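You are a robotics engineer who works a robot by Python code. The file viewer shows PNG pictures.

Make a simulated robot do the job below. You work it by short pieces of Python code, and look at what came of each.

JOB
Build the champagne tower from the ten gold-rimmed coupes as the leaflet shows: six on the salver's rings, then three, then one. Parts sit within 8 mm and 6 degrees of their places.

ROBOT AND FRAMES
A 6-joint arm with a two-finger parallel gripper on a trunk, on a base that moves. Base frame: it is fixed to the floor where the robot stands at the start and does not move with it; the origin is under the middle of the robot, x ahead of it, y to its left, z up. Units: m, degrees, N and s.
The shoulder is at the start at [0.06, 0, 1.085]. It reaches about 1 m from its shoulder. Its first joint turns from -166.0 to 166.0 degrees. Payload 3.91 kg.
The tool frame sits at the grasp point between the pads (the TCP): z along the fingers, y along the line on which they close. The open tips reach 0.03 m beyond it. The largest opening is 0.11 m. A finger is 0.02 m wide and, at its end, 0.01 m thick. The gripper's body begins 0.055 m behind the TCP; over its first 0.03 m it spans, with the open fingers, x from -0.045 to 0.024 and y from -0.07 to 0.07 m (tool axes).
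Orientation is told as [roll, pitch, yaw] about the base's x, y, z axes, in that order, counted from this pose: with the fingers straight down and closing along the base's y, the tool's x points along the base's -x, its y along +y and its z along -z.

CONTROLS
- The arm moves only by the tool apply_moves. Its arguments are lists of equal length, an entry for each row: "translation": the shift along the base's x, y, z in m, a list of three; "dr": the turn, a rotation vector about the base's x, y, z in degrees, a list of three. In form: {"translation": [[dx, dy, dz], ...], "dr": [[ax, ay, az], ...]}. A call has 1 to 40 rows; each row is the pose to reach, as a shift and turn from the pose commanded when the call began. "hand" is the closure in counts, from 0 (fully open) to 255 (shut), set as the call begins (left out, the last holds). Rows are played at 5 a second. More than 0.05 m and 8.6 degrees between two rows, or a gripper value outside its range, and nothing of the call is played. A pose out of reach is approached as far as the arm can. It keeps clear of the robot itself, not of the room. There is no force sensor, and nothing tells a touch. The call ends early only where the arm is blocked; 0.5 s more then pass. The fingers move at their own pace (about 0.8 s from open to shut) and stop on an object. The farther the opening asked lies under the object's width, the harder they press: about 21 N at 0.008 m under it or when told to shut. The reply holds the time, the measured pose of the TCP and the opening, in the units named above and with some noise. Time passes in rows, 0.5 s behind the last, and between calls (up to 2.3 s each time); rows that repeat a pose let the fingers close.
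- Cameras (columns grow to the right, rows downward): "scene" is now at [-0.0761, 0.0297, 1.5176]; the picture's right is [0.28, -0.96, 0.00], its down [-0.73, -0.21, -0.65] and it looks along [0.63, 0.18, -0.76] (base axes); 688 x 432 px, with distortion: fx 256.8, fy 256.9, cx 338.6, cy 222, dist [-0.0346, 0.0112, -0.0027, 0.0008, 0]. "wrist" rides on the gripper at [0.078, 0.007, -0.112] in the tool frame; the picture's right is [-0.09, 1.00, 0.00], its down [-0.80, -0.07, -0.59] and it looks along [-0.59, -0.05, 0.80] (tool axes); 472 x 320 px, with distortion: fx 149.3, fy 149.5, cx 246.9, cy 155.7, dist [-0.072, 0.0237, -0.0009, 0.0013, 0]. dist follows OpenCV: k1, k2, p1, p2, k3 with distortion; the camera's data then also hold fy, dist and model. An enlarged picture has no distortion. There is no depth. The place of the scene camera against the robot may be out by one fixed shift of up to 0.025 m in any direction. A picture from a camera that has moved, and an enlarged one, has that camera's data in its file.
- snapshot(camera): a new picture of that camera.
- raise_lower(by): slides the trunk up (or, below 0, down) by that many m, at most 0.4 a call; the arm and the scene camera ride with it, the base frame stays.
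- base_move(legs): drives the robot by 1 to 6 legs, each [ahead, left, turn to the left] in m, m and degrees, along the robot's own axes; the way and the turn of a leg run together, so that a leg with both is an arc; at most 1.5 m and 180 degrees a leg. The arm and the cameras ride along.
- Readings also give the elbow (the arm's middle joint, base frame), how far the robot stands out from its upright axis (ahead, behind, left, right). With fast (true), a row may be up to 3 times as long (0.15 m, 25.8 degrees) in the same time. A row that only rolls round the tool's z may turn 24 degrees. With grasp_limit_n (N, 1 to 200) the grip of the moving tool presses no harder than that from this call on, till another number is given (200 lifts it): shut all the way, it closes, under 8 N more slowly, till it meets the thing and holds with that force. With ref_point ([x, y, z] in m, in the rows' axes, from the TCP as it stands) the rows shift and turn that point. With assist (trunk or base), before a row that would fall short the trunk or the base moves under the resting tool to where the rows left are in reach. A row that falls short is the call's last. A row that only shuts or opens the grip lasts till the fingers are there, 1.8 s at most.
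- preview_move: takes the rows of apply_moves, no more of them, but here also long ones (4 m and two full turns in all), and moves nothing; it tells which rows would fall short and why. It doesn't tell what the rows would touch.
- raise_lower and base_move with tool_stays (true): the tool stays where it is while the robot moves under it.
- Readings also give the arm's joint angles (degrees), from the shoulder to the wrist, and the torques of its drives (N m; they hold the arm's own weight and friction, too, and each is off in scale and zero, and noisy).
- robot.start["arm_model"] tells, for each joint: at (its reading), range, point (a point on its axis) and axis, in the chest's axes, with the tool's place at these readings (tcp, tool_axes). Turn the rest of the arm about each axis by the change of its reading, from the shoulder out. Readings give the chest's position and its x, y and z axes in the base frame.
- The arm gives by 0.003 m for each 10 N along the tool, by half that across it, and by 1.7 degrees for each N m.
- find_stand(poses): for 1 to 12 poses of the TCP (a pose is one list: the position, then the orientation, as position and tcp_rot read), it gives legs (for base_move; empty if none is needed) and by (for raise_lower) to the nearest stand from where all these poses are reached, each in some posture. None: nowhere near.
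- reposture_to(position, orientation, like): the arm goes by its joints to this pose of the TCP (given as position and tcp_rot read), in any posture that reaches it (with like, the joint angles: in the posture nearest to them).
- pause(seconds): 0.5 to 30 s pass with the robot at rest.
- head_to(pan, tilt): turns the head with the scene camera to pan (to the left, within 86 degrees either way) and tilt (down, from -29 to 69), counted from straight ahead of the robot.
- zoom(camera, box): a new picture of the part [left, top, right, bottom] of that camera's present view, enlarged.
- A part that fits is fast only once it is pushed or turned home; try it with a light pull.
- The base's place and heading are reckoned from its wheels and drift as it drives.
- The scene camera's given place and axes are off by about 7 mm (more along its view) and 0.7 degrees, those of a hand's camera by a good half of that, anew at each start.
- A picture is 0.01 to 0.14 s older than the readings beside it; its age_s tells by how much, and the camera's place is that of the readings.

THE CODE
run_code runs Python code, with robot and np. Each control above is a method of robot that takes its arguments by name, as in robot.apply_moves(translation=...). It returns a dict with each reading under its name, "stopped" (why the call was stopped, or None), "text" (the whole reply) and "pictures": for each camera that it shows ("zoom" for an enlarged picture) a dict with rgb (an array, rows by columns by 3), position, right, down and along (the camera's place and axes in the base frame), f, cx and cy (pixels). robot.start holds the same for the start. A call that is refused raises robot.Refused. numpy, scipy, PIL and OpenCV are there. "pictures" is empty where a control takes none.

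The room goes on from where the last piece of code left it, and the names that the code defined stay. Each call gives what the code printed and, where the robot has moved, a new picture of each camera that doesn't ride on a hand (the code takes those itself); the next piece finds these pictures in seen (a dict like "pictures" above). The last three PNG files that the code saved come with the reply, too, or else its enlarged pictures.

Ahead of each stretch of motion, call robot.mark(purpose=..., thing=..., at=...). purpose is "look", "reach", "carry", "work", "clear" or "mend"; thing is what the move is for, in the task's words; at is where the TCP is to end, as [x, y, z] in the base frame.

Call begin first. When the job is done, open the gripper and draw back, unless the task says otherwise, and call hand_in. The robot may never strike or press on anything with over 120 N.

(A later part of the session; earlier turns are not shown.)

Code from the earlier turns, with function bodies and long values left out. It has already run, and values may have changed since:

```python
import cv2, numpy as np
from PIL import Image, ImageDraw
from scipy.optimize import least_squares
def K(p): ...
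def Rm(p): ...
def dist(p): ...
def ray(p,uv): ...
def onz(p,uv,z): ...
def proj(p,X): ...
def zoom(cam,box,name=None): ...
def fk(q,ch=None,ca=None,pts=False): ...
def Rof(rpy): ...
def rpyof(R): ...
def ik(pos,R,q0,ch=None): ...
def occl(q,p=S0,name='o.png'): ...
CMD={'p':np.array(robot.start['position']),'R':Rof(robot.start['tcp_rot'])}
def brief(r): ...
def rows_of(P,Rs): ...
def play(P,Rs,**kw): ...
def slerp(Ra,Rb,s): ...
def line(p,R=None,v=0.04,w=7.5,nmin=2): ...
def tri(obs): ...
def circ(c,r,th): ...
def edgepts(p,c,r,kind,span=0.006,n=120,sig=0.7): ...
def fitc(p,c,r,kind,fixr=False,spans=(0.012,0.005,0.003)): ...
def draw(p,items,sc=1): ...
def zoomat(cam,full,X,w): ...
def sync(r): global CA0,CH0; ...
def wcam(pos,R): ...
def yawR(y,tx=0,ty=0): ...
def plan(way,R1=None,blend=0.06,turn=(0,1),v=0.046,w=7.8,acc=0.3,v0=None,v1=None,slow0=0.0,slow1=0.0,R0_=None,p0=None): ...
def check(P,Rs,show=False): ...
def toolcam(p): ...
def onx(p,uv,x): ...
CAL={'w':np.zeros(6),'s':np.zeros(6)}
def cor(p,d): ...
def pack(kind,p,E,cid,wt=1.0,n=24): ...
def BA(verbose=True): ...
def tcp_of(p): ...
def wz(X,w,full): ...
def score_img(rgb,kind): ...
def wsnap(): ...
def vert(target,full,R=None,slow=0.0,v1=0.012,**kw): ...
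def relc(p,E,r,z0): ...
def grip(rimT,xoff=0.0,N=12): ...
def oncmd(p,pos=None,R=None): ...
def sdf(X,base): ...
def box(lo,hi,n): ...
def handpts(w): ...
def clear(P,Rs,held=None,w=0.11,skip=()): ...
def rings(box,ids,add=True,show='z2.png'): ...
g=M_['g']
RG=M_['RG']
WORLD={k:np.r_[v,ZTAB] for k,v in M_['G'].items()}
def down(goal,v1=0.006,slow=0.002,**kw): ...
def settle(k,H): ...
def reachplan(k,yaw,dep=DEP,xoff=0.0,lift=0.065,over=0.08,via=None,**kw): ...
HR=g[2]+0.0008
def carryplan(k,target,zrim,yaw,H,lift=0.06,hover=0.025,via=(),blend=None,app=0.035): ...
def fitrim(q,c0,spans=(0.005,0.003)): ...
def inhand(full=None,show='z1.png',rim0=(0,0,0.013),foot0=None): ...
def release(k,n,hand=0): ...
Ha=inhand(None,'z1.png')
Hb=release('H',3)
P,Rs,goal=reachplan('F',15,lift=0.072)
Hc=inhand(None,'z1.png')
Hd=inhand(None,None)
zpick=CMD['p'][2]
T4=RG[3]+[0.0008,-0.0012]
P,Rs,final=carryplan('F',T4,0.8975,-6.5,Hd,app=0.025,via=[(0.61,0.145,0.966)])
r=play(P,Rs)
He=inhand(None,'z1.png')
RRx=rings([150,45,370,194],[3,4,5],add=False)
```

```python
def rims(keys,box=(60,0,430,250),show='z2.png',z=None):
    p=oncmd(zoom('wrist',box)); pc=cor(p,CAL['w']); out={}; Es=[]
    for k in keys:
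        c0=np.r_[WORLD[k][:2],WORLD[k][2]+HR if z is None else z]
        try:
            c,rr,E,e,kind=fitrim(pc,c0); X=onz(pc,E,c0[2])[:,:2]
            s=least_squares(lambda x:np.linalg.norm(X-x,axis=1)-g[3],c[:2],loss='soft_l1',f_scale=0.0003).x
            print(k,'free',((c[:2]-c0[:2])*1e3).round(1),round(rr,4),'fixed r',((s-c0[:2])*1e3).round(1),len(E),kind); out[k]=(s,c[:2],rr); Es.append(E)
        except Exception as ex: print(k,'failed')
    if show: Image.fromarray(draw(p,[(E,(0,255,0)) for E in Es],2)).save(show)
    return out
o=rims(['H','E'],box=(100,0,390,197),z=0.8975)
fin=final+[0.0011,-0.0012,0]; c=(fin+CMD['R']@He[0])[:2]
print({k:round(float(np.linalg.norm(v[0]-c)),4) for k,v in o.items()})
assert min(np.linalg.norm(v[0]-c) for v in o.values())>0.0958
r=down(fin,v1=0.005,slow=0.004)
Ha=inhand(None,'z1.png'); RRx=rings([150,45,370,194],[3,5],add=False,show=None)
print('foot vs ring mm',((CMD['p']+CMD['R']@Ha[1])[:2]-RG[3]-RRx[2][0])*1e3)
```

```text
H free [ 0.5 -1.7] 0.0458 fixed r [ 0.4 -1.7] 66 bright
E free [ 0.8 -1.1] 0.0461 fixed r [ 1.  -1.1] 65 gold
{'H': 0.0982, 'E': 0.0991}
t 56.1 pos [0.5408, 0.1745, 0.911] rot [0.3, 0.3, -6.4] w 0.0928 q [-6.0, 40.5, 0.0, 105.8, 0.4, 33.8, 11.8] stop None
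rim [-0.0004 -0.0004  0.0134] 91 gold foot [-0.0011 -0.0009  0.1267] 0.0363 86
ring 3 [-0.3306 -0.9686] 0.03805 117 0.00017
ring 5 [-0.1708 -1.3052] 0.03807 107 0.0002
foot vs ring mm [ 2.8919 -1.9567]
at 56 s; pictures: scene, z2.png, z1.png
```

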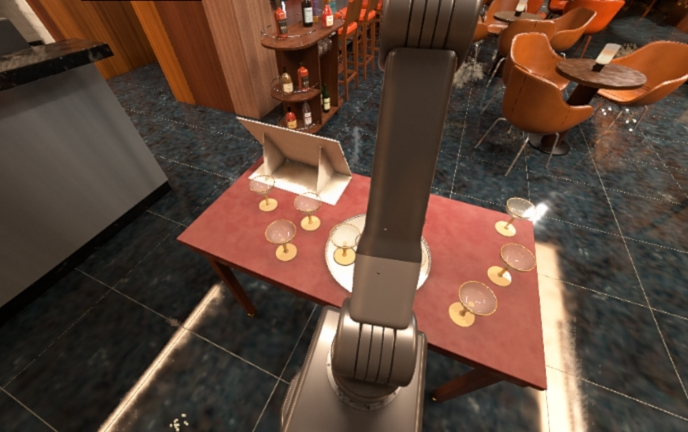

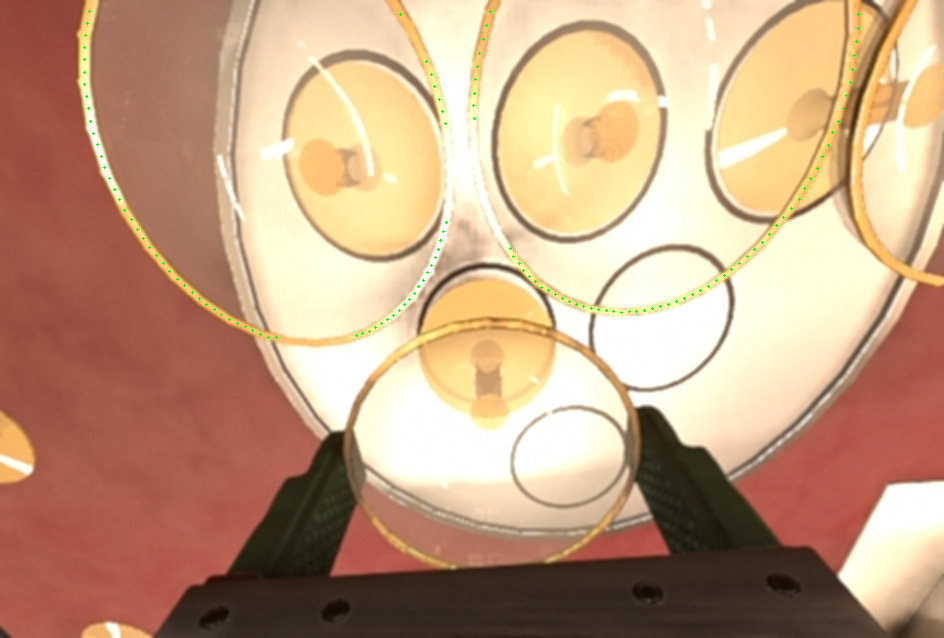

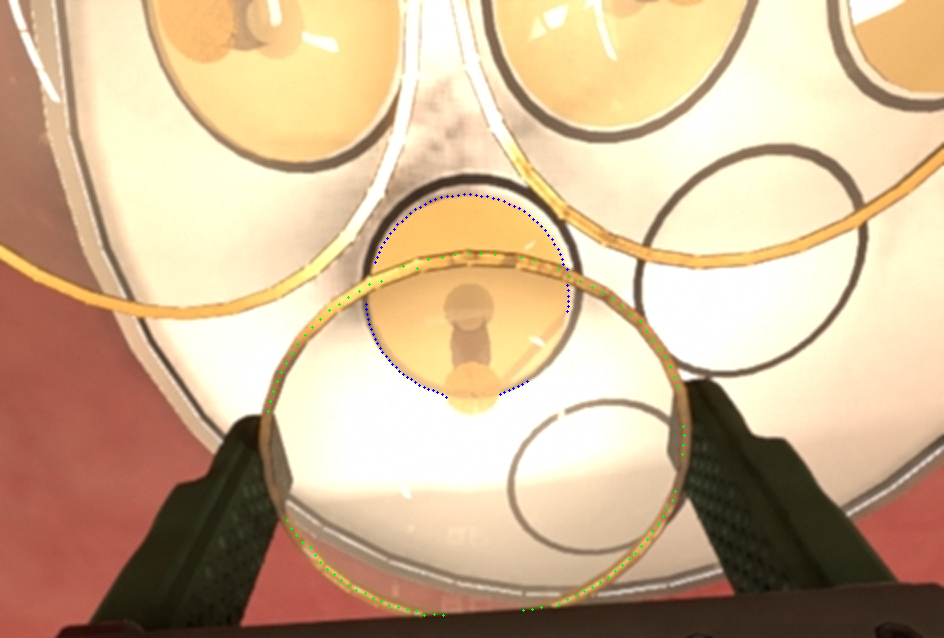

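```python
Hb=release('F',4); WORLD['F'][:2]-=RRx[2][0]*0.7; print('off ring mm',(WORLD['F'][:2]-RG[3])*1e3)
for k in 'DEHF': WORLD[k][2]=0.8975-HR
for out in (0.001,0.002):
  for yaw in (21.5,23.5,25.5):
    T5=RG[4]+out*np.array([np.cos(np.radians(23.5)),np.sin(np.radians(23.5))]); R=yawR(yaw); row=[]
    for xo in (0,0.004,0.006,0.007):
        for w in (0.100,0.11):
            p=np.r_[T5,0.8975]-R@np.array([xo,0,0.016]); X=handpts(w)@R.T+p
            row.append([round(1e3*sdf(X,WORLD[k]).min(),1) for k in 'DF'])
    print(out,yaw,np.array(row).tolist())
```

```text
t 56.8 pos [0.5398, 0.175, 0.9113] rot [0.3, 0.3, -6.4] w 0.1099 q [-6.1, 40.6, 0.0, 105.9, 0.4, 33.7, 11.9] stop None
rim [-0.0006 -0.0005  0.0126] 106 gold foot [-0.0019 -0.0006  0.1259] 0.0365 95
moved (tool mm) [-0.154  -0.1334 -0.7657]
F now at [0.5393 0.1752 0.7837] rim z 0.8977631481078115
off ring mm [ 2.2846 -1.7948]
0.001 21.5 [[1.0, -2.5], [-1.3, -5.3], [4.5, 0.7], [2.4, -2.0], [6.3, 2.3], [4.3, -0.3], [7.2, 3.2], [5.2, 0.6]]
0.001 23.5 [[-0.7, -1.0], [-3.2, -3.6], [2.8, 2.3], [0.4, -0.2], [4.5, 4.0], [2.3, 1.6], [5.4, 4.9], [3.2, 2.5]]
0.001 25.5 [[-2.2, 0.5], [-4.9, -1.8], [1.1, 4.0], [-1.5, 1.8], [2.8, 5.8], [0.3, 3.6], [3.6, 6.7], [1.2, 4.6]]
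0.002 21.5 [[1.8, -1.7], [-0.3, -4.5], [5.4, 1.5], [3.4, -1.2], [7.2, 3.2], [5.2, 0.6], [8.1, 4.0], [6.2, 1.5]]
0.002 23.5 [[0.2, -0.2], [-2.3, -2.8], [3.6, 3.2], [1.3, 0.7], [5.4, 4.9], [3.2, 2.5], [6.3, 5.7], [4.1, 3.4]]
0.002 25.5 [[-1.4, 1.4], [-4.0, -0.9], [1.9, 4.9], [-0.6, 2.7], [3.6, 6.6], [1.2, 4.5], [4.5, 7.5], [2.1, 5.5]]
at 57 s; pictures: scene, z2.png
```

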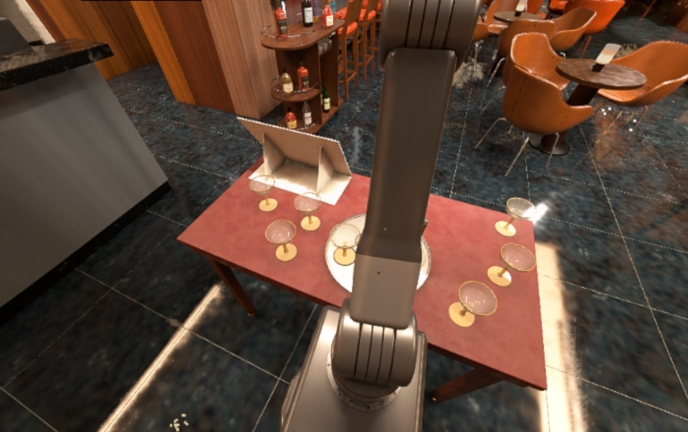

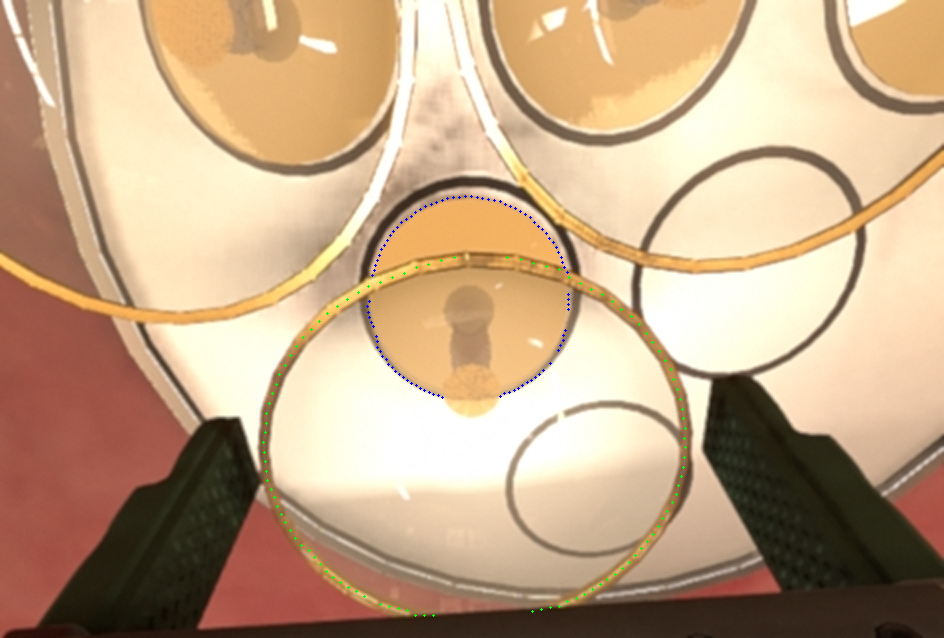

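```python
P,Rs,goal=reachplan('B',24,dep=0.015,xoff=0.006,lift=0.072)
robot.mark(purpose='reach',thing='coupe 5',at=goal.round(4).tolist())
r=play(P,Rs)
Hc=inhand(None,'z1.png',rim0=(0.006,0,0.015)); print('rim in world',CMD['p']+CMD['R']@Hc[0])
```

```text
16 rows; ik err 0.0 q min [-41.  32.   0.  81.   0.  34.  12.] max [ -6.  51.   0. 106.   0.  55.  17.] step [6. 3. 0. 5. 0. 4. 2.]
every row is in reach
clearance [(('hand', 'F'), (0.0074, 1)), (('hand', 'B'), (0.0076, 14)), (('hand', 'H'), (0.0281, 1)), (('hand', 'E'), (0.0293, 2)), (('hand', 'D'), (0.0593, 6))]
t 60.9 pos [0.5825, 0.4958, 0.9092] rot [-0.1, 0.2, 23.9] w 0.1099 q [-40.8, 50.8, 0.0, 81.9, -0.1, 47.4, 16.6] stop None
rim [ 0.0062 -0.0003  0.0158] 106 gold foot [ 0.0059 -0.0002  0.1291] 0.0365 98
rim in world [0.5776 0.494  0.8924]
at 61 s; pictures: scene, z1.png
```

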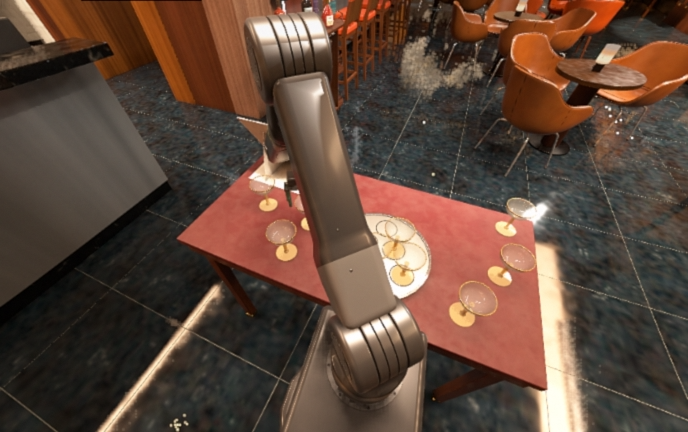

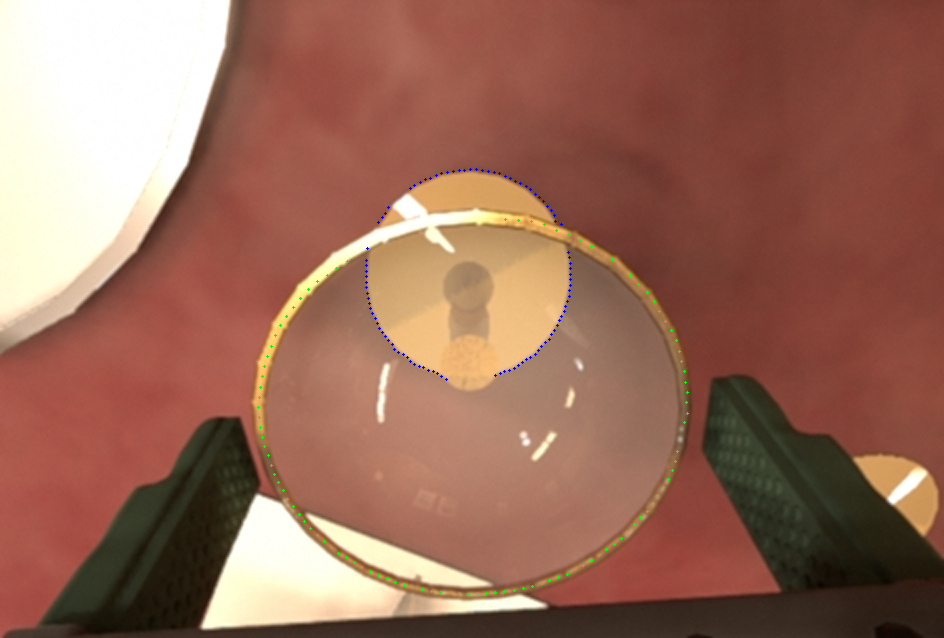

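```python
r=grip(Hc[0],xoff=0.006); Hd=inhand(None,None,rim0=Hc[0]); zpick=CMD['p'][2]
assert 0.088<r['width']<0.096 and np.linalg.norm(Hd[0]-Hc[0])<0.002
T5=RG[4]+0.0015*np.array([np.cos(np.radians(23.5)),np.sin(np.radians(23.5))])
P,Rs,final=carryplan('B',T5,0.8975,24,Hd,app=0.028,lift=0.062,via=[(0.605,0.305,0.972)],blend=[0.045,0.06,0.03]); print(final,zpick+0.0047)
robot.mark(purpose='carry',thing='coupe 5 to the left ring of the second row',at=final.round(4).tolist())
r=play(P,Rs)
He=inhand(None,'z1.png',rim0=Hd[0])
RRx=rings([130,45,350,194],[4,5],add=False,show=None)
o=rims(['F','E','D'],box=(90,0,400,210),z=0.8975)
```

```text
t 63.3 pos [0.5831, 0.4954, 0.9091] rot [0.3, 0.3, 24.0] w 0.092 q [-40.6, 50.7, 0.0, 81.9, 0.5, 47.5, 16.0] stop None
rim [0.0052 0.0003 0.016 ] 89 gold foot [ 0.0051 -0.0001  0.1293] 0.0366 97
12 rows; ik err 0.0 q min [-41.  37.   0.  81.   0.  40.  -5.] max [-19.  50.   0. 102.   0.  53.  16.] step [5. 3. 0. 4. 0. 3. 5.]
every row is in reach
clearance [(('glass', 'D'), (0.0081, 12)), (('glass', 'E'), (0.0085, 12)), (('glass', 'F'), (0.0086, 12)), (('hand', 'D'), (0.0111, 12)), (('hand', 'F'), (0.0111, 12))]
[0.5544 0.2765 0.9135] 0.9129
t 66.0 pos [0.5532, 0.2755, 0.9394] rot [0.2, 0.3, 24.0] w 0.0921 q [-19.5, 38.3, 0.0, 101.9, 0.3, 40.0, -5.0] stop None
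rim [0.005  0.0001 0.0163] 91 gold foot [ 0.0048 -0.0001  0.1296] 0.0358 95
ring 4 [ 2.3968 -0.9395] 0.03823 82 0.00028
ring 5 [ 2.5737 -1.0894] 0.03812 101 0.00013
F free [ 2.  -0.6] 0.0461 fixed r [ 2.  -0.6] 102 gold
E free [ 2.2 -1.2] 0.046 fixed r [ 2.2 -1.2] 41 bright
D free [ 1.3 -0.1] 0.0463 fixed r [ 1.3 -0. ] 112 gold
at 66 s; pictures: scene, z1.png, z2.png
```

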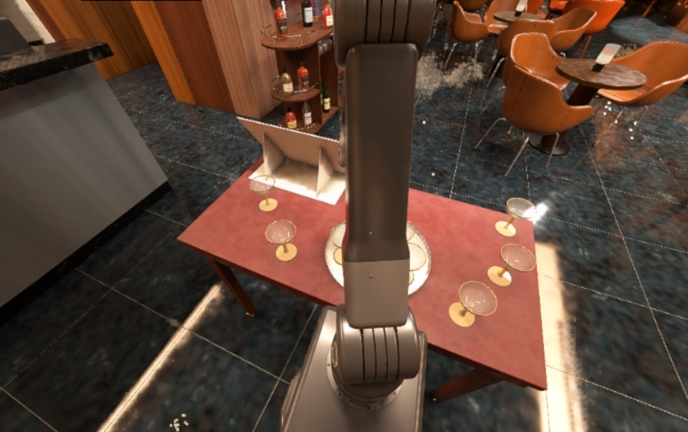

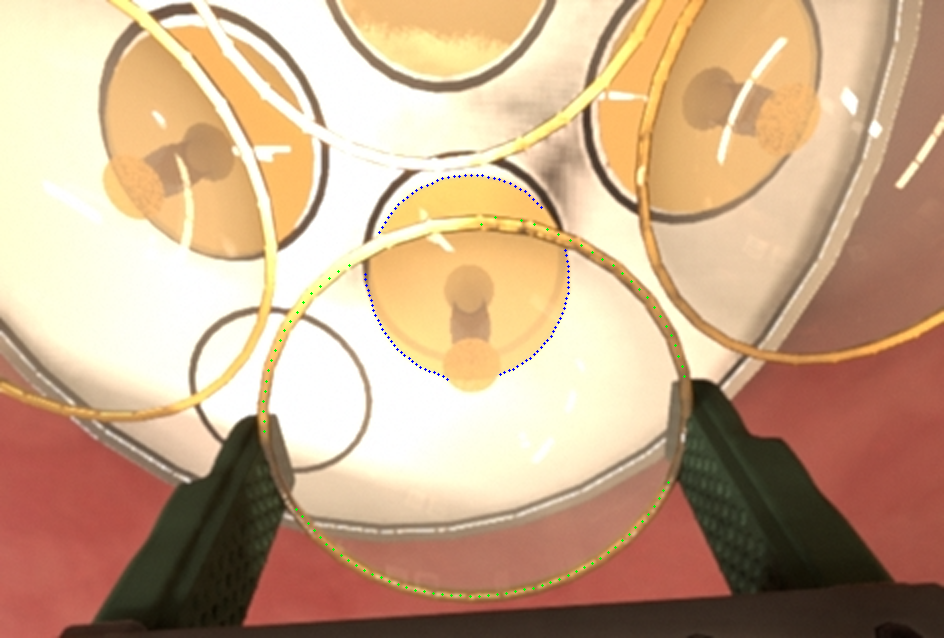

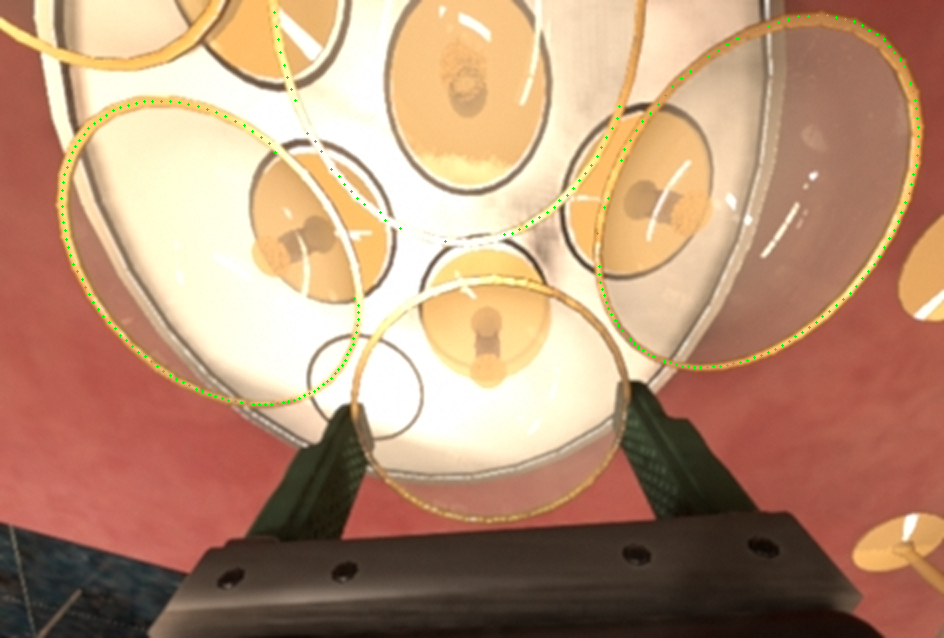

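```python
fin=final+[0.0012,-0.0005,-0.0001]; R=CMD['R']; c=(fin+R@He[0])[:2]
for nm,W_ in (('as seen',{k:np.r_[v[0],0.8975-HR] for k,v in o.items()}),('model',{k:WORLD[k] for k in o})):
    print(nm,{k:(round(float(np.linalg.norm(b[:2]-c)),4),round(float(sdf(handpts(0.0925)@R.T+fin,b).min()),4),round(float(sdf(handpts(0.100)@R.T+fin,b).min()),4)) for k,b in W_.items()})
r=down(fin,v1=0.005,slow=0.012)
Ha=inhand(None,'z1.png',rim0=He[0]); RRx=rings([130,45,350,194],[4,5],add=False,show=None)
print('foot vs ring mm',((CMD['p']+CMD['R']@Ha[1])[:2]-RG[4]-RRx[2][0])*1e3)
o=rims(['F','E','D'],box=(90,0,400,210),z=0.8975)
```

```text
as seen {'F': (0.0992, 0.0058, 0.0037), 'E': (0.0987, 0.0569, 0.0586), 'D': (0.0992, 0.0059, 0.0039)}
model {'F': (0.0988, 0.0063, 0.0044), 'E': (0.1003, 0.0574, 0.059), 'D': (0.1003, 0.0072, 0.0052)}
t 67.7 pos [0.5559, 0.2738, 0.9152] rot [0.2, 0.3, 24.0] w 0.0921 q [-19.3, 41.7, 0.0, 102.0, 0.3, 36.6, -5.2] stop None
rim [0.0049 0.0001 0.0164] 92 gold foot [ 0.0039 -0.0003  0.1297] 0.0363 100
ring 4 [ 1.0509 -0.6351] 0.03814 110 0.00022
ring 5 [ 0.831  -0.7453] 0.03802 104 0.0002
foot vs ring mm [2.9403 0.7415]
F free [ 0.4 -0.1] 0.046 fixed r [ 0.4 -0.1] 88 bright
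E free [ 0.9 -0.9] 0.0458 fixed r [ 0.6 -1. ] 31 bright
D free [ 0.4 -0.6] 0.0457 fixed r [ 0.2 -0.3] 63 gold
at 68 s; pictures: scene, z1.png, z2.png
```

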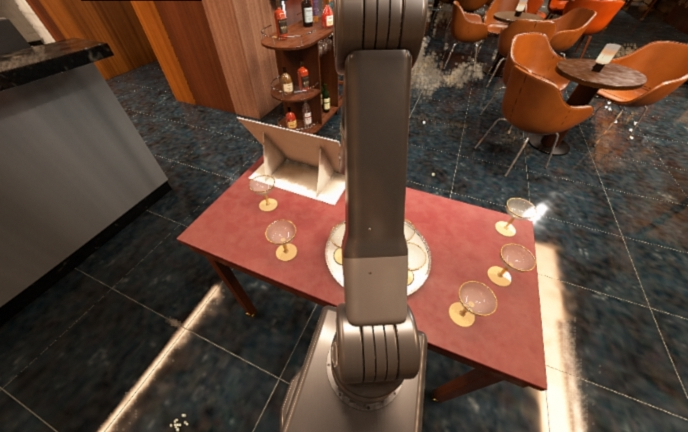

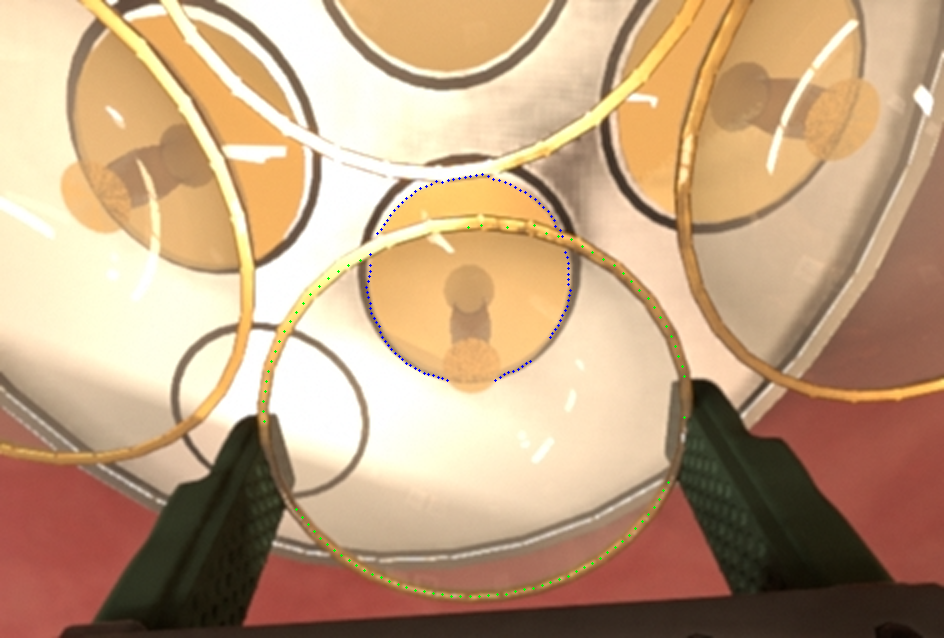

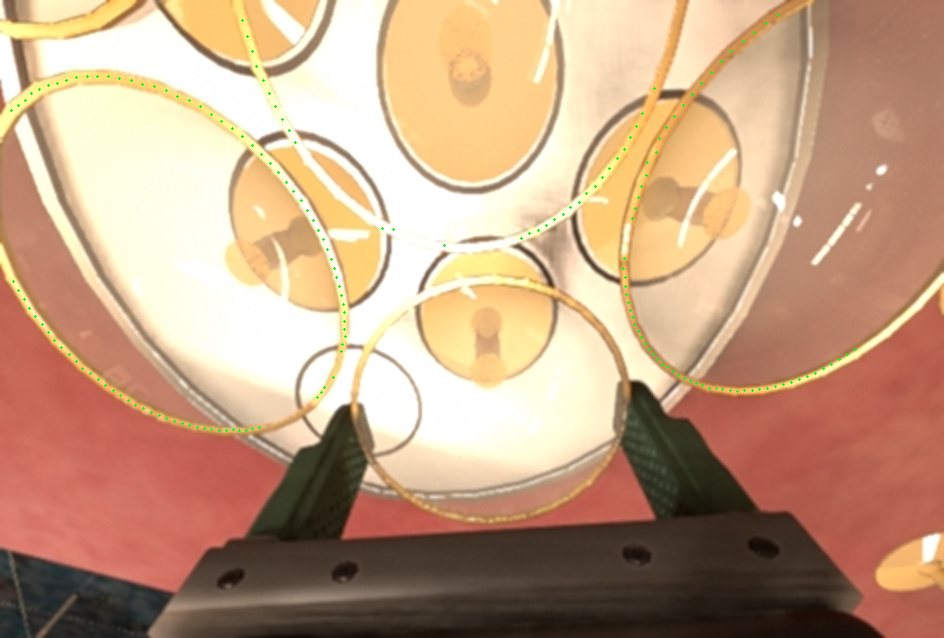

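```python
robot.mark(purpose='clear',thing='coupe 5',at=(CMD['p']+[0,0,0.03]).round(4).tolist())
c=CMD['p']+CMD['R']@Ha[0]; WORLD['B']=np.r_[c[:2]-[0.0005,-0.0005],0.8975-HR]
r=play([CMD['p']],[CMD['R']],hand=22)
Hb=inhand(None,None,rim0=Ha[0]); print('moved',(Hb[0]-Ha[0])*1e3)
assert 0.097<r['width']<0.104
p0=CMD['p'].copy()
r=play([p0+[0,0,z] for z in (0.005,0.015,0.028)],[CMD['R']]*3)
o=rims(['F','E','D','B'],box=(90,0,400,210),z=0.8975)
P,Rs,goal=reachplan('A',15,lift=0.045)
print('hand max x near the stand',max((handpts(0.11)@R.T+p)[:,0].max() for p,R in zip(P,Rs)))
```

```text
t 68.5 pos [0.5562, 0.2736, 0.9155] rot [0.0, 0.2, 24.0] w 0.1008 q [-19.2, 41.6, 0.0, 102.1, 0.2, 36.3, -5.2] stop None
rim [ 0.005  -0.0005  0.0168] 100 gold foot [ 0.0044 -0.0008  0.1301] 0.0363 102
moved [ 0.1878 -0.5089  0.4548]
t 70.2 pos [0.5555, 0.2754, 0.942] rot [0.0, 0.2, 24.0] w 0.1008 q [-19.3, 38.1, 0.0, 101.6, 0.2, 40.3, -5.1] stop None
F free [ 0.8 -0.6] 0.046 fixed r [ 0.8 -0.6] 103 bright
E free [ 0.7 -1.2] 0.0462 fixed r [ 1.1 -1.2] 38 bright
D free [0.3 0. ] 0.0464 fixed r [0.3 0.1] 110 gold
B free [ 1.4 -1.6] 0.0461 fixed r [ 1.4 -1.6] 101 gold
17 rows; ik err 0.0 q min [-51.  34.   0.  45.   0.  41.  -5.] max [-19.  67.   0. 101.   0.  72.  36.] step [4. 5. 0. 8. 0. 4. 5.]
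every row is in reach
clearance [(('hand', 'A'), (0.0076, 15)), (('hand', 'F'), (0.0147, 1)), (('hand', 'D'), (0.0148, 1)), (('hand', 'B'), (0.0161, 1)), (('hand', 'E'), (0.0631, 1))]
hand max x near the stand 0.684794150946352
at 70 s; pictures: scene, z2.png
```

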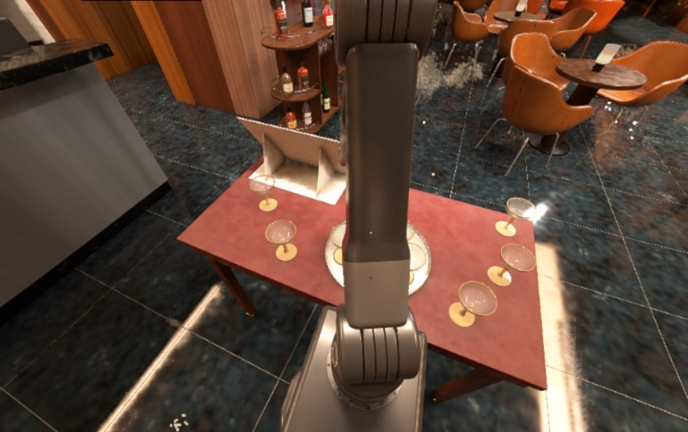

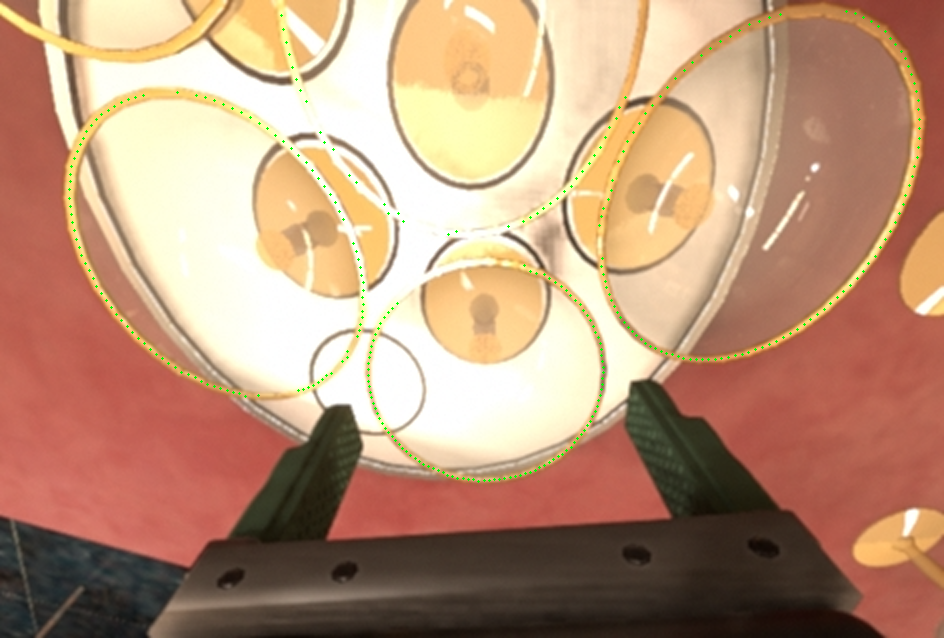

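```python
WORLD['B'][:2]+=[0.0006,-0.0008]
robot.mark(purpose='reach',thing='coupe 6',at=goal.round(4).tolist())
r=play(P,Rs,hand=0)
Hc=inhand(None,'z1.png'); print('rim in world',CMD['p']+CMD['R']@Hc[0])
```

```text
t 74.3 pos [0.6226, 0.6909, 0.9058] rot [0.1, -0.1, 15.0] w 0.1095 q [-50.9, 66.7, 0.0, 46.6, 0.0, 66.5, 35.7] stop None
rim [0.0005 0.     0.0126] 98 gold foot [-0.     -0.0002  0.1259] 0.0366 95
rim in world [0.6214 0.6915 0.8928]
at 74 s; pictures: scene, z1.png
```

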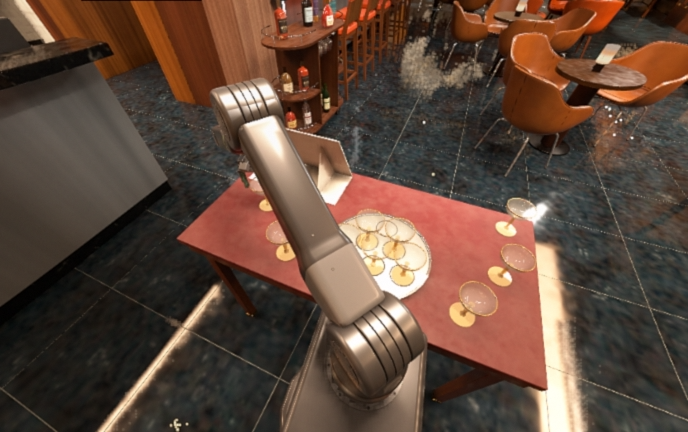

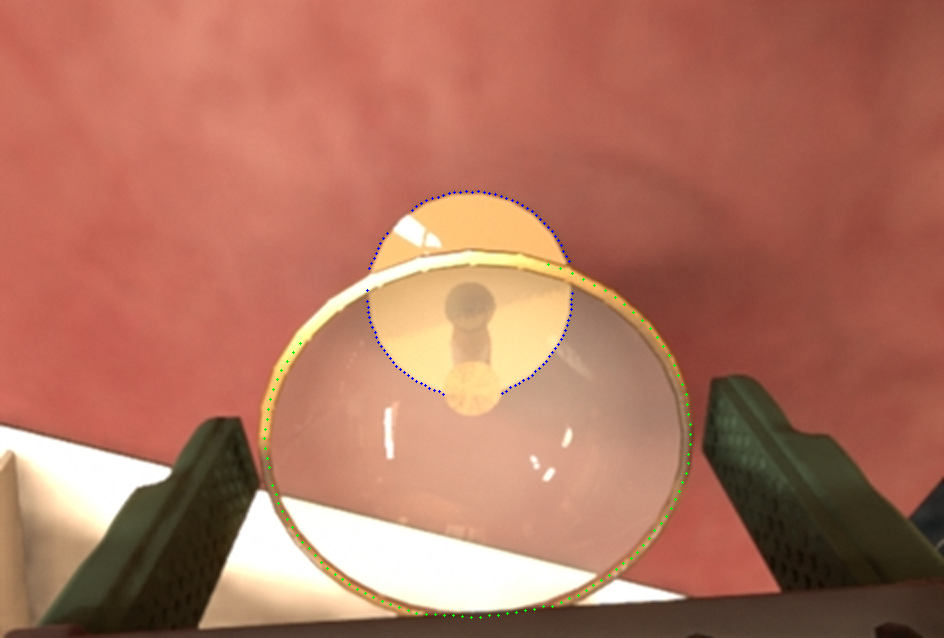

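```python
r=grip(Hc[0]); Hd=inhand(None,None); zpick=CMD['p'][2]
assert 0.088<r['width']<0.096
T6=np.array([0.6283,0.2155]); print({k:np.linalg.norm(WORLD[k][:2]-T6) for k in 'FB'},T6-RG[5])
P,Rs,final=carryplan('A',T6,0.8975,-6.5,Hd,app=0.028,lift=0.06,via=[(0.615,0.46,0.966),(0.685,0.25,0.966)],blend=[0.045,0.1,0.07,0.03]); print(final,zpick+0.0047); print(np.array(P))
```

```text
t 76.5 pos [0.6235, 0.6902, 0.9056] rot [0.1, 0.3, 15.1] w 0.0918 q [-50.8, 66.9, 0.0, 46.1, 0.2, 67.2, 35.4] stop None
rim [0.0008 0.0002 0.0131] 80 gold foot [-0.0001  0.0003  0.1264] 0.0366 96
{'F': np.float64(0.09721586816524325), 'B': np.float64(0.09659498751020365)} [ 0.0023 -0.0009]
18 rows; ik err 0.0 q min [-51.  43.   0.  46.   0.  46.  16.] max [-10.  67.   0.  90.   0.  70.  36.] step [5. 3. 0. 7. 0. 4. 3.]
every row is in reach
clearance [(('glass', 'B'), (0.0064, 18)), (('glass', 'F'), (0.0069, 18)), (('hand', 'B'), (0.0274, 18)), (('hand', 'F'), (0.028, 18)), (('glass', 'E'), (0.0781, 18))]
[0.6291 0.2152 0.9106] 0.9101
[[0.6219 0.6916 0.9106]
 [0.6219 0.6915 0.924 ]
 [0.6218 0.6868 0.945 ]
 [0.6211 0.6643 0.9632]
 [0.62   0.6264 0.9656]
 [0.6187 0.583  0.9657]
 [0.6177 0.5395 0.9658]
 [0.6197 0.496  0.9659]
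 [0.625  0.4528 0.9659]
 [0.6336 0.4101 0.966 ]
 [0.6456 0.3683 0.966 ]
 [0.6593 0.327  0.966 ]
 [0.671  0.2852 0.9659]
 [0.6693 0.2475 0.9654]
 [0.6484 0.2272 0.964 ]
 [0.633  0.2177 0.9534]
 [0.6294 0.2154 0.9408]
 [0.6291 0.2152 0.9356]]
at 77 s; pictures: scene, 170_zoom.png
```

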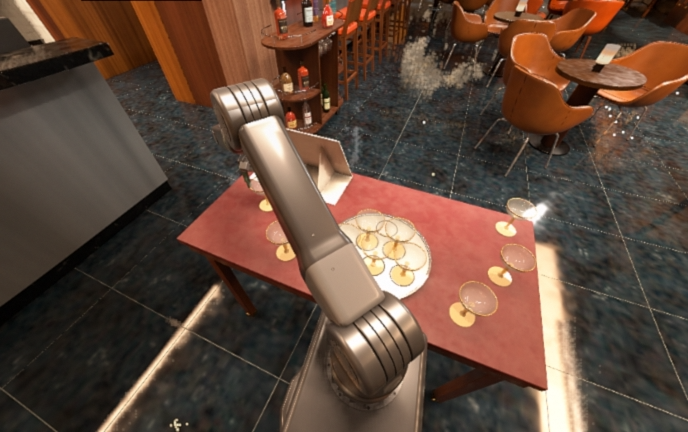

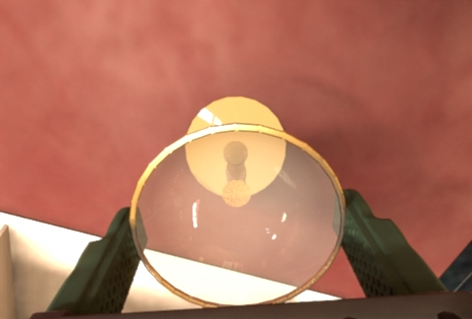

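```python
robot.mark(purpose='carry',thing='coupe 6 to the last ring',at=final.round(4).tolist())
r=play(P,Rs)
He=inhand(None,'z1.png',rim0=Hd[0])
RRx=rings([150,45,350,181],[5],add=False,show=None)
o=rims(['F','B'],box=(90,0,400,210),z=0.8975)
c=(final+CMD['R']@He[0])[:2]; print({k:round(float(np.linalg.norm(v[0]-c)),4) for k,v in o.items()}, 'to ring',(c-RG[5]-RRx[2][0])*1e3)
```

```text
t 81.1 pos [0.6293, 0.2134, 0.9357] rot [-0.1, 0.0, -6.5] w 0.0918 q [-9.7, 44.3, 0.0, 90.0, -0.2, 45.7, 16.1] stop None
rim [ 0.     -0.0002  0.0138] 89 gold foot [-0.0003  0.0002  0.1271] 0.0359 111
ring 5 [ 0.6007 -0.5791] 0.03819 93 0.00028
F free [ 0.8 -0.1] 0.0457 fixed r [ 0.7 -0. ] 59 gold
B free [-0.2  0.2] 0.0467 fixed r [0.5 0.2] 62 gold
{'F': 0.0971, 'B': 0.0972} to ring [ 2.47   -0.7633]
at 81 s; pictures: scene, z1.png, z2.png
```

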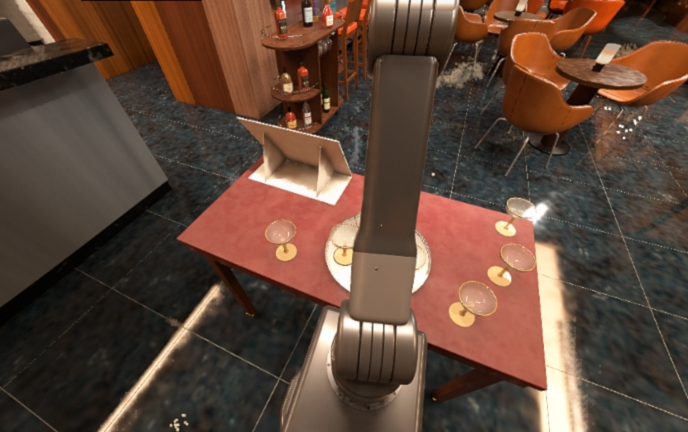

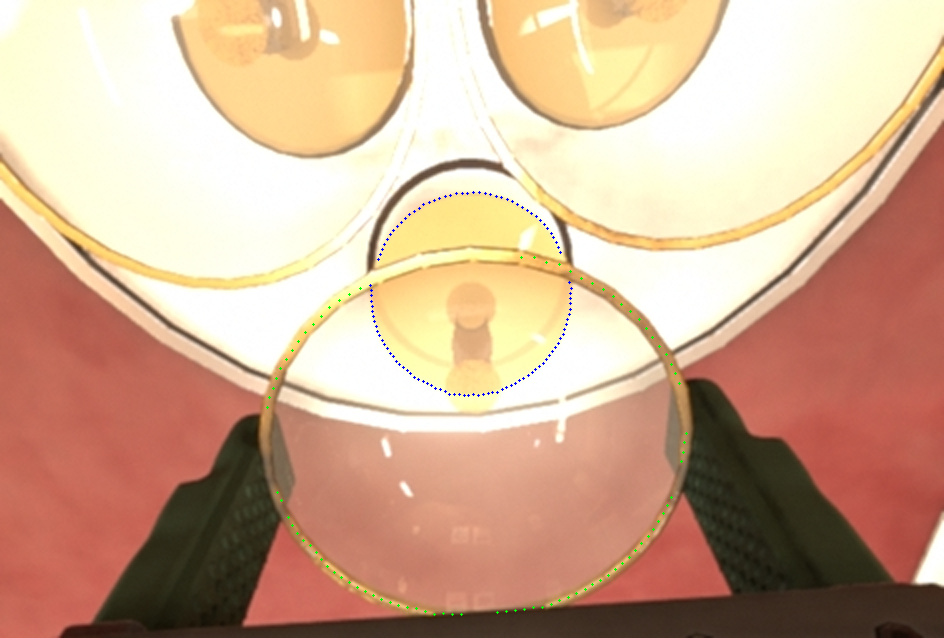

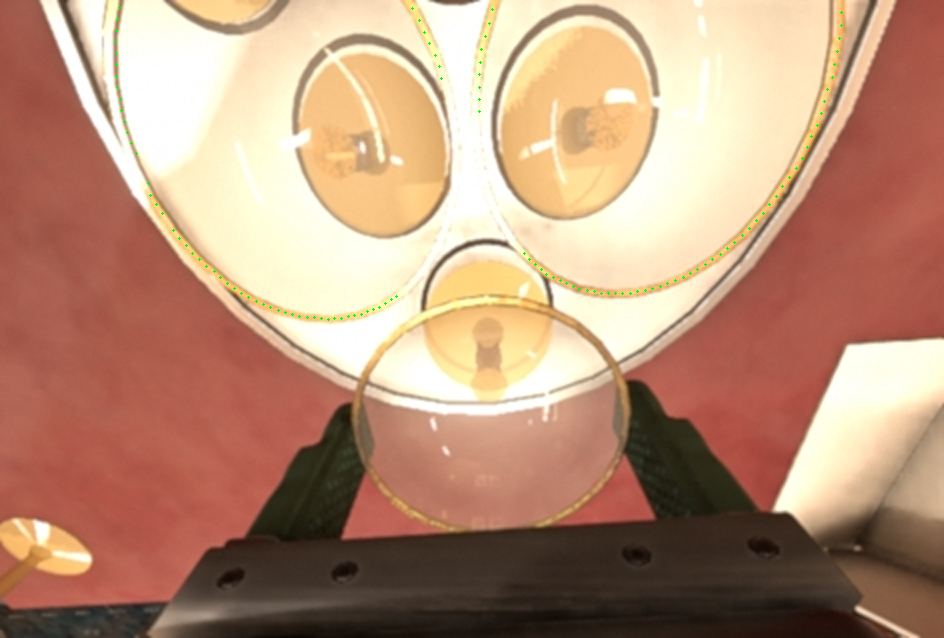

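```python
r=down(final+[-0.0005,0,0.0],v1=0.005,slow=0.006)
Ha=inhand(None,'z1.png',rim0=He[0]); RRx=rings([150,45,350,181],[5],add=False,show=None)
print('foot vs ring mm',((CMD['p']+CMD['R']@Ha[1])[:2]-RG[5]-RRx[2][0])*1e3)
o=rims(['F','B'],box=(90,0,400,210),z=0.8975,show=None)
```

```text
t 82.4 pos [0.6285, 0.214, 0.9115] rot [-0.1, 0.0, -6.5] w 0.0918 q [-9.7, 46.9, 0.0, 90.5, -0.2, 42.6, 16.2] stop None
rim [ 0.0001 -0.0002  0.014 ] 90 gold foot [-0.0006  0.0004  0.1273] 0.0366 85
ring 5 [ 0.4224 -0.6087] 0.0381 110 0.00021
foot vs ring mm [ 2.8996 -0.1458]
F free [ 0.4 -0.4] 0.0459 fixed r [ 0.3 -0.4] 60 bright
B free [-0.2 -0.6] 0.0464 fixed r [ 0.3 -0.6] 57 gold
at 82 s; pictures: scene, z1.png
```

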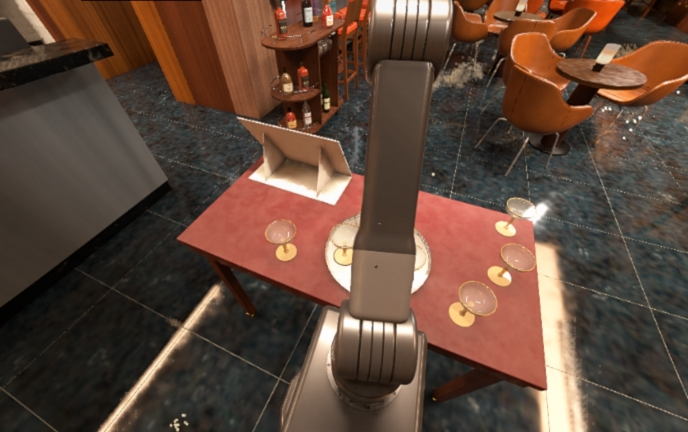

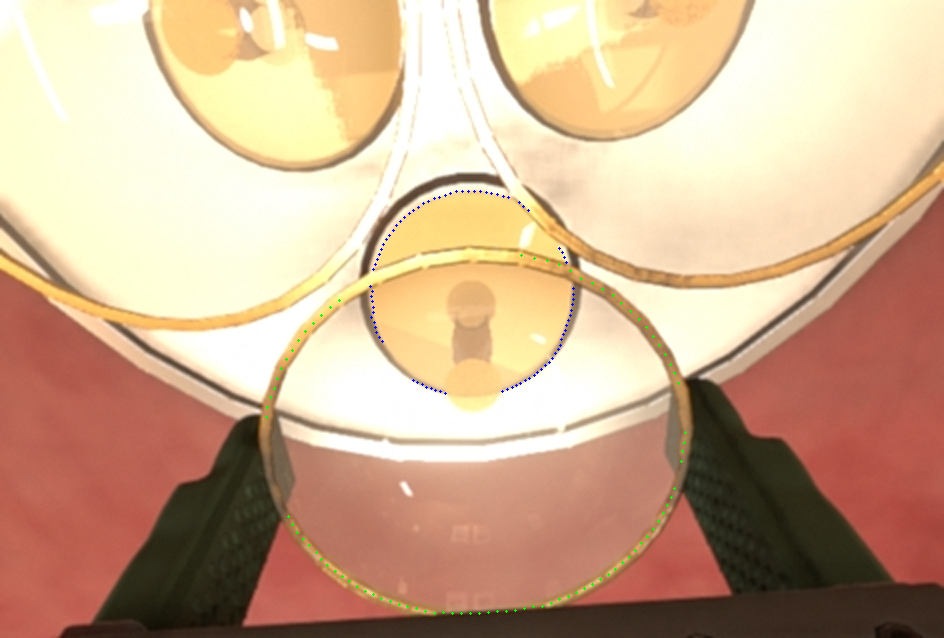

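```python
Hb=release('A',6); WORLD['A'][2]=0.8975-HR; print('off ring mm',(WORLD['A'][:2]-RG[5])*1e3)
assert np.linalg.norm(Hb[0][:2])<0.003
P,Rs,goal=reachplan('G',-10,lift=0.072)
robot.mark(purpose='reach',thing='coupe 7',at=goal.round(4).tolist())
r=play(P,Rs)
Hc=inhand(None,'z1.png'); print('rim in world',CMD['p']+CMD['R']@Hc[0])
p=zoom('scene',[315,190,440,300],'z3.png')
```

```text
t 83.2 pos [0.6281, 0.2133, 0.9112] rot [-0.2, 0.0, -6.5] w 0.1097 q [-9.7, 47.0, 0.0, 90.4, -0.2, 42.6, 16.2] stop None
rim [ 0.0001 -0.0001  0.0131] 101 gold foot [-0.0007  0.0005  0.1264] 0.0366 86
moved (tool mm) [ 0.0015  0.122  -0.9413]
A now at [0.6285 0.2151 0.7834] rim z 0.897519388326895
off ring mm [ 2.5171 -1.2311]
18 rows; ik err 0.0 q min [-10.  40.   0.  29.   0.  44. -19.] max [29. 75.  0. 90.  0. 81. 16.] step [ 5.  5.  0. 10.  0.  5.  5.]
every row is in reach
clearance [(('hand', 'A'), (0.0075, 2)), (('hand', 'G'), (0.0076, 18)), (('hand', 'B'), (0.0263, 2)), (('hand', 'F'), (0.0269, 1)), (('hand', 'E'), (0.1017, 1))]
t 87.9 pos [0.7497, -0.214, 0.9056] rot [0.0, 0.0, -9.9] w 0.1097 q [28.5, 73.8, 0.0, 30.9, 0.1, 75.1, -19.0] stop None
rim [ 0.0001 -0.0018  0.0123] 105 bright foot [ 0.     -0.0017  0.1256] 0.0368 96
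rim in world [ 0.75   -0.2144  0.8931]
at 88 s; pictures: scene, z2.png, z1.png, z3.png
```

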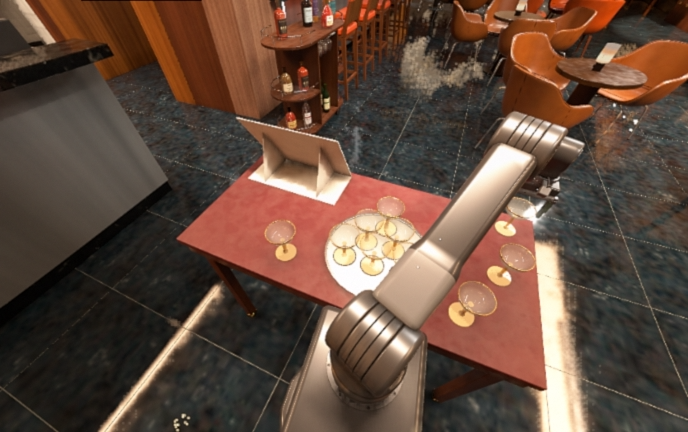

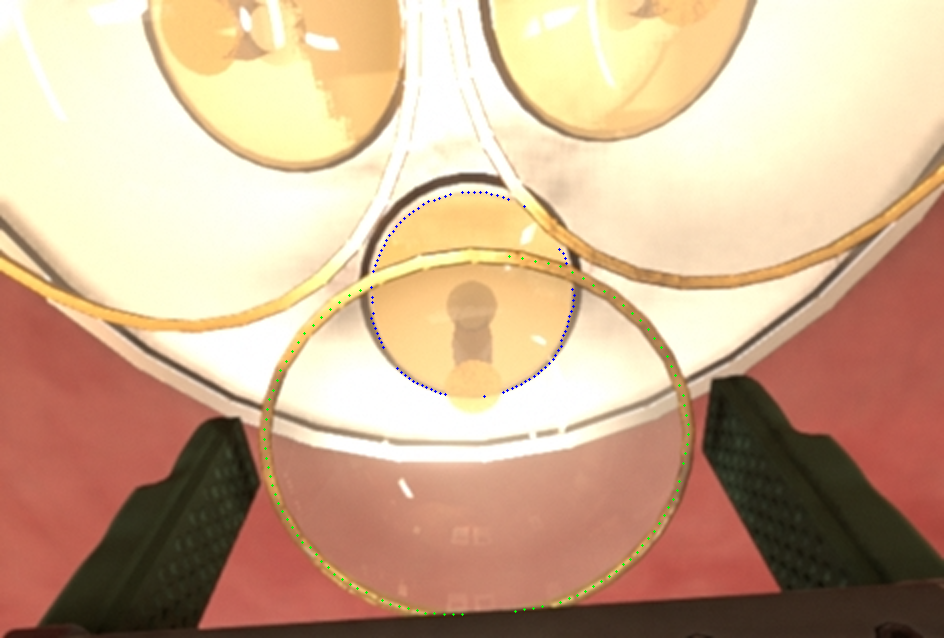

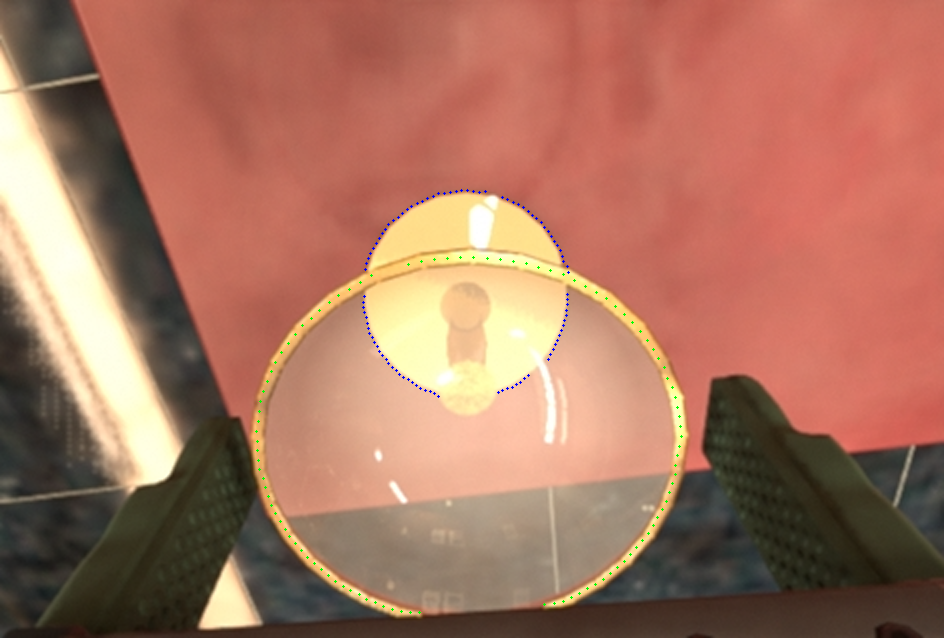

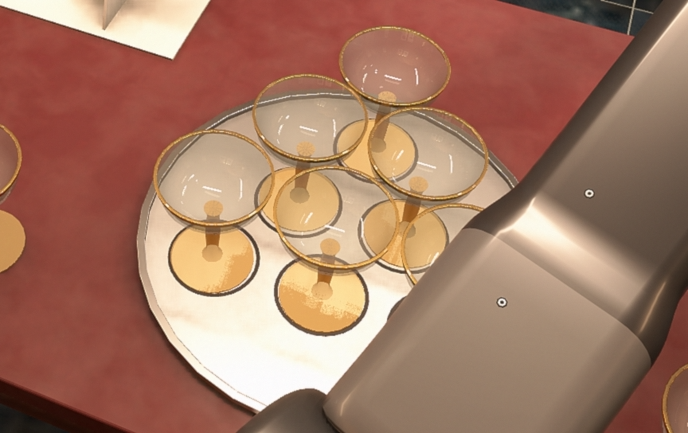

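```python
r=grip(Hc[0]); Hd=inhand(None,None); zpick=CMD['p'][2]
assert 0.088<r['width']<0.096
NOM=[RG[[0,1,3]].mean(0),RG[[1,2,4]].mean(0),RG[[3,4,5]].mean(0)]
ACT=[np.mean([WORLD[k][:2] for k in ks],0) for ks in ('HEF','EDB','FBA')]
T2=[n+0.7*(a-n) for n,a in zip(NOM,ACT)]; print(np.array(NOM),np.array(T2),[np.linalg.norm(T2[i]-T2[i-1]) for i in range(3)])
ZR_2=0.8975+HR+0.0008
P,Rs,final=carryplan('G',T2[2],ZR_2,-6.5,Hd,app=0.025,hover=0.02,lift=0.06,via=[(0.655,0.01,1.075)],blend=[0.045,0.1,0.04]); print(final); print(np.array(P))
```

```text
t 89.6 pos [0.7488, -0.2151, 0.904] rot [0.1, 0.1, -10.0] w 0.0931 q [28.7, 74.1, 0.0, 30.4, 0.1, 75.5, -19.1] stop None
rim [-0.     -0.0004  0.0117] 100 bright foot [-0.0002 -0.0002  0.125 ] 0.0367 98
[[0.4817 0.184 ]
 [0.4926 0.2804]
 [0.5705 0.2227]] [[0.4821 0.1834]
 [0.493  0.2806]
 [0.5723 0.2219]] [np.float64(0.09814202670263164), np.float64(0.09785278959462054), np.float64(0.0986318808063164)]
17 rows; ik err 0.0 q min [-12.  27.   0.  29.   0.  57. -19.] max [29. 74.  0. 95.  0. 79. 18.] step [5. 6. 0. 9. 0. 3. 5.]
every row is in reach
clearance [(('glass', 'A'), (0.0194, 17)), (('glass', 'F'), (0.0194, 17)), (('glass', 'B'), (0.0194, 17)), (('glass', 'E'), (0.0359, 17)), (('glass', 'H'), (0.068, 17))]
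[0.5723 0.2223 1.0241]
[[ 0.7501 -0.2144  0.9111]
 [ 0.7501 -0.2142  0.9257]
 [ 0.7481 -0.2097  0.9487]
 [ 0.7404 -0.1915  0.9743]
 [ 0.726  -0.1574  0.9932]
 [ 0.7097 -0.1191  1.0119]
 [ 0.6935 -0.0808  1.0306]
 [ 0.6771 -0.0419  1.0479]
 [ 0.6605 -0.0015  1.0608]
 [ 0.6436  0.04    1.069 ]
 [ 0.6269  0.0823  1.0724]
 [ 0.6103  0.1248  1.0718]
 [ 0.5952  0.1636  1.0707]
 [ 0.5833  0.1941  1.0695]
 [ 0.5753  0.2147  1.0618]
 [ 0.5725  0.2218  1.0497]
 [ 0.5723  0.2223  1.0441]]
at 90 s; pictures: scene, 191_zoom.png
```

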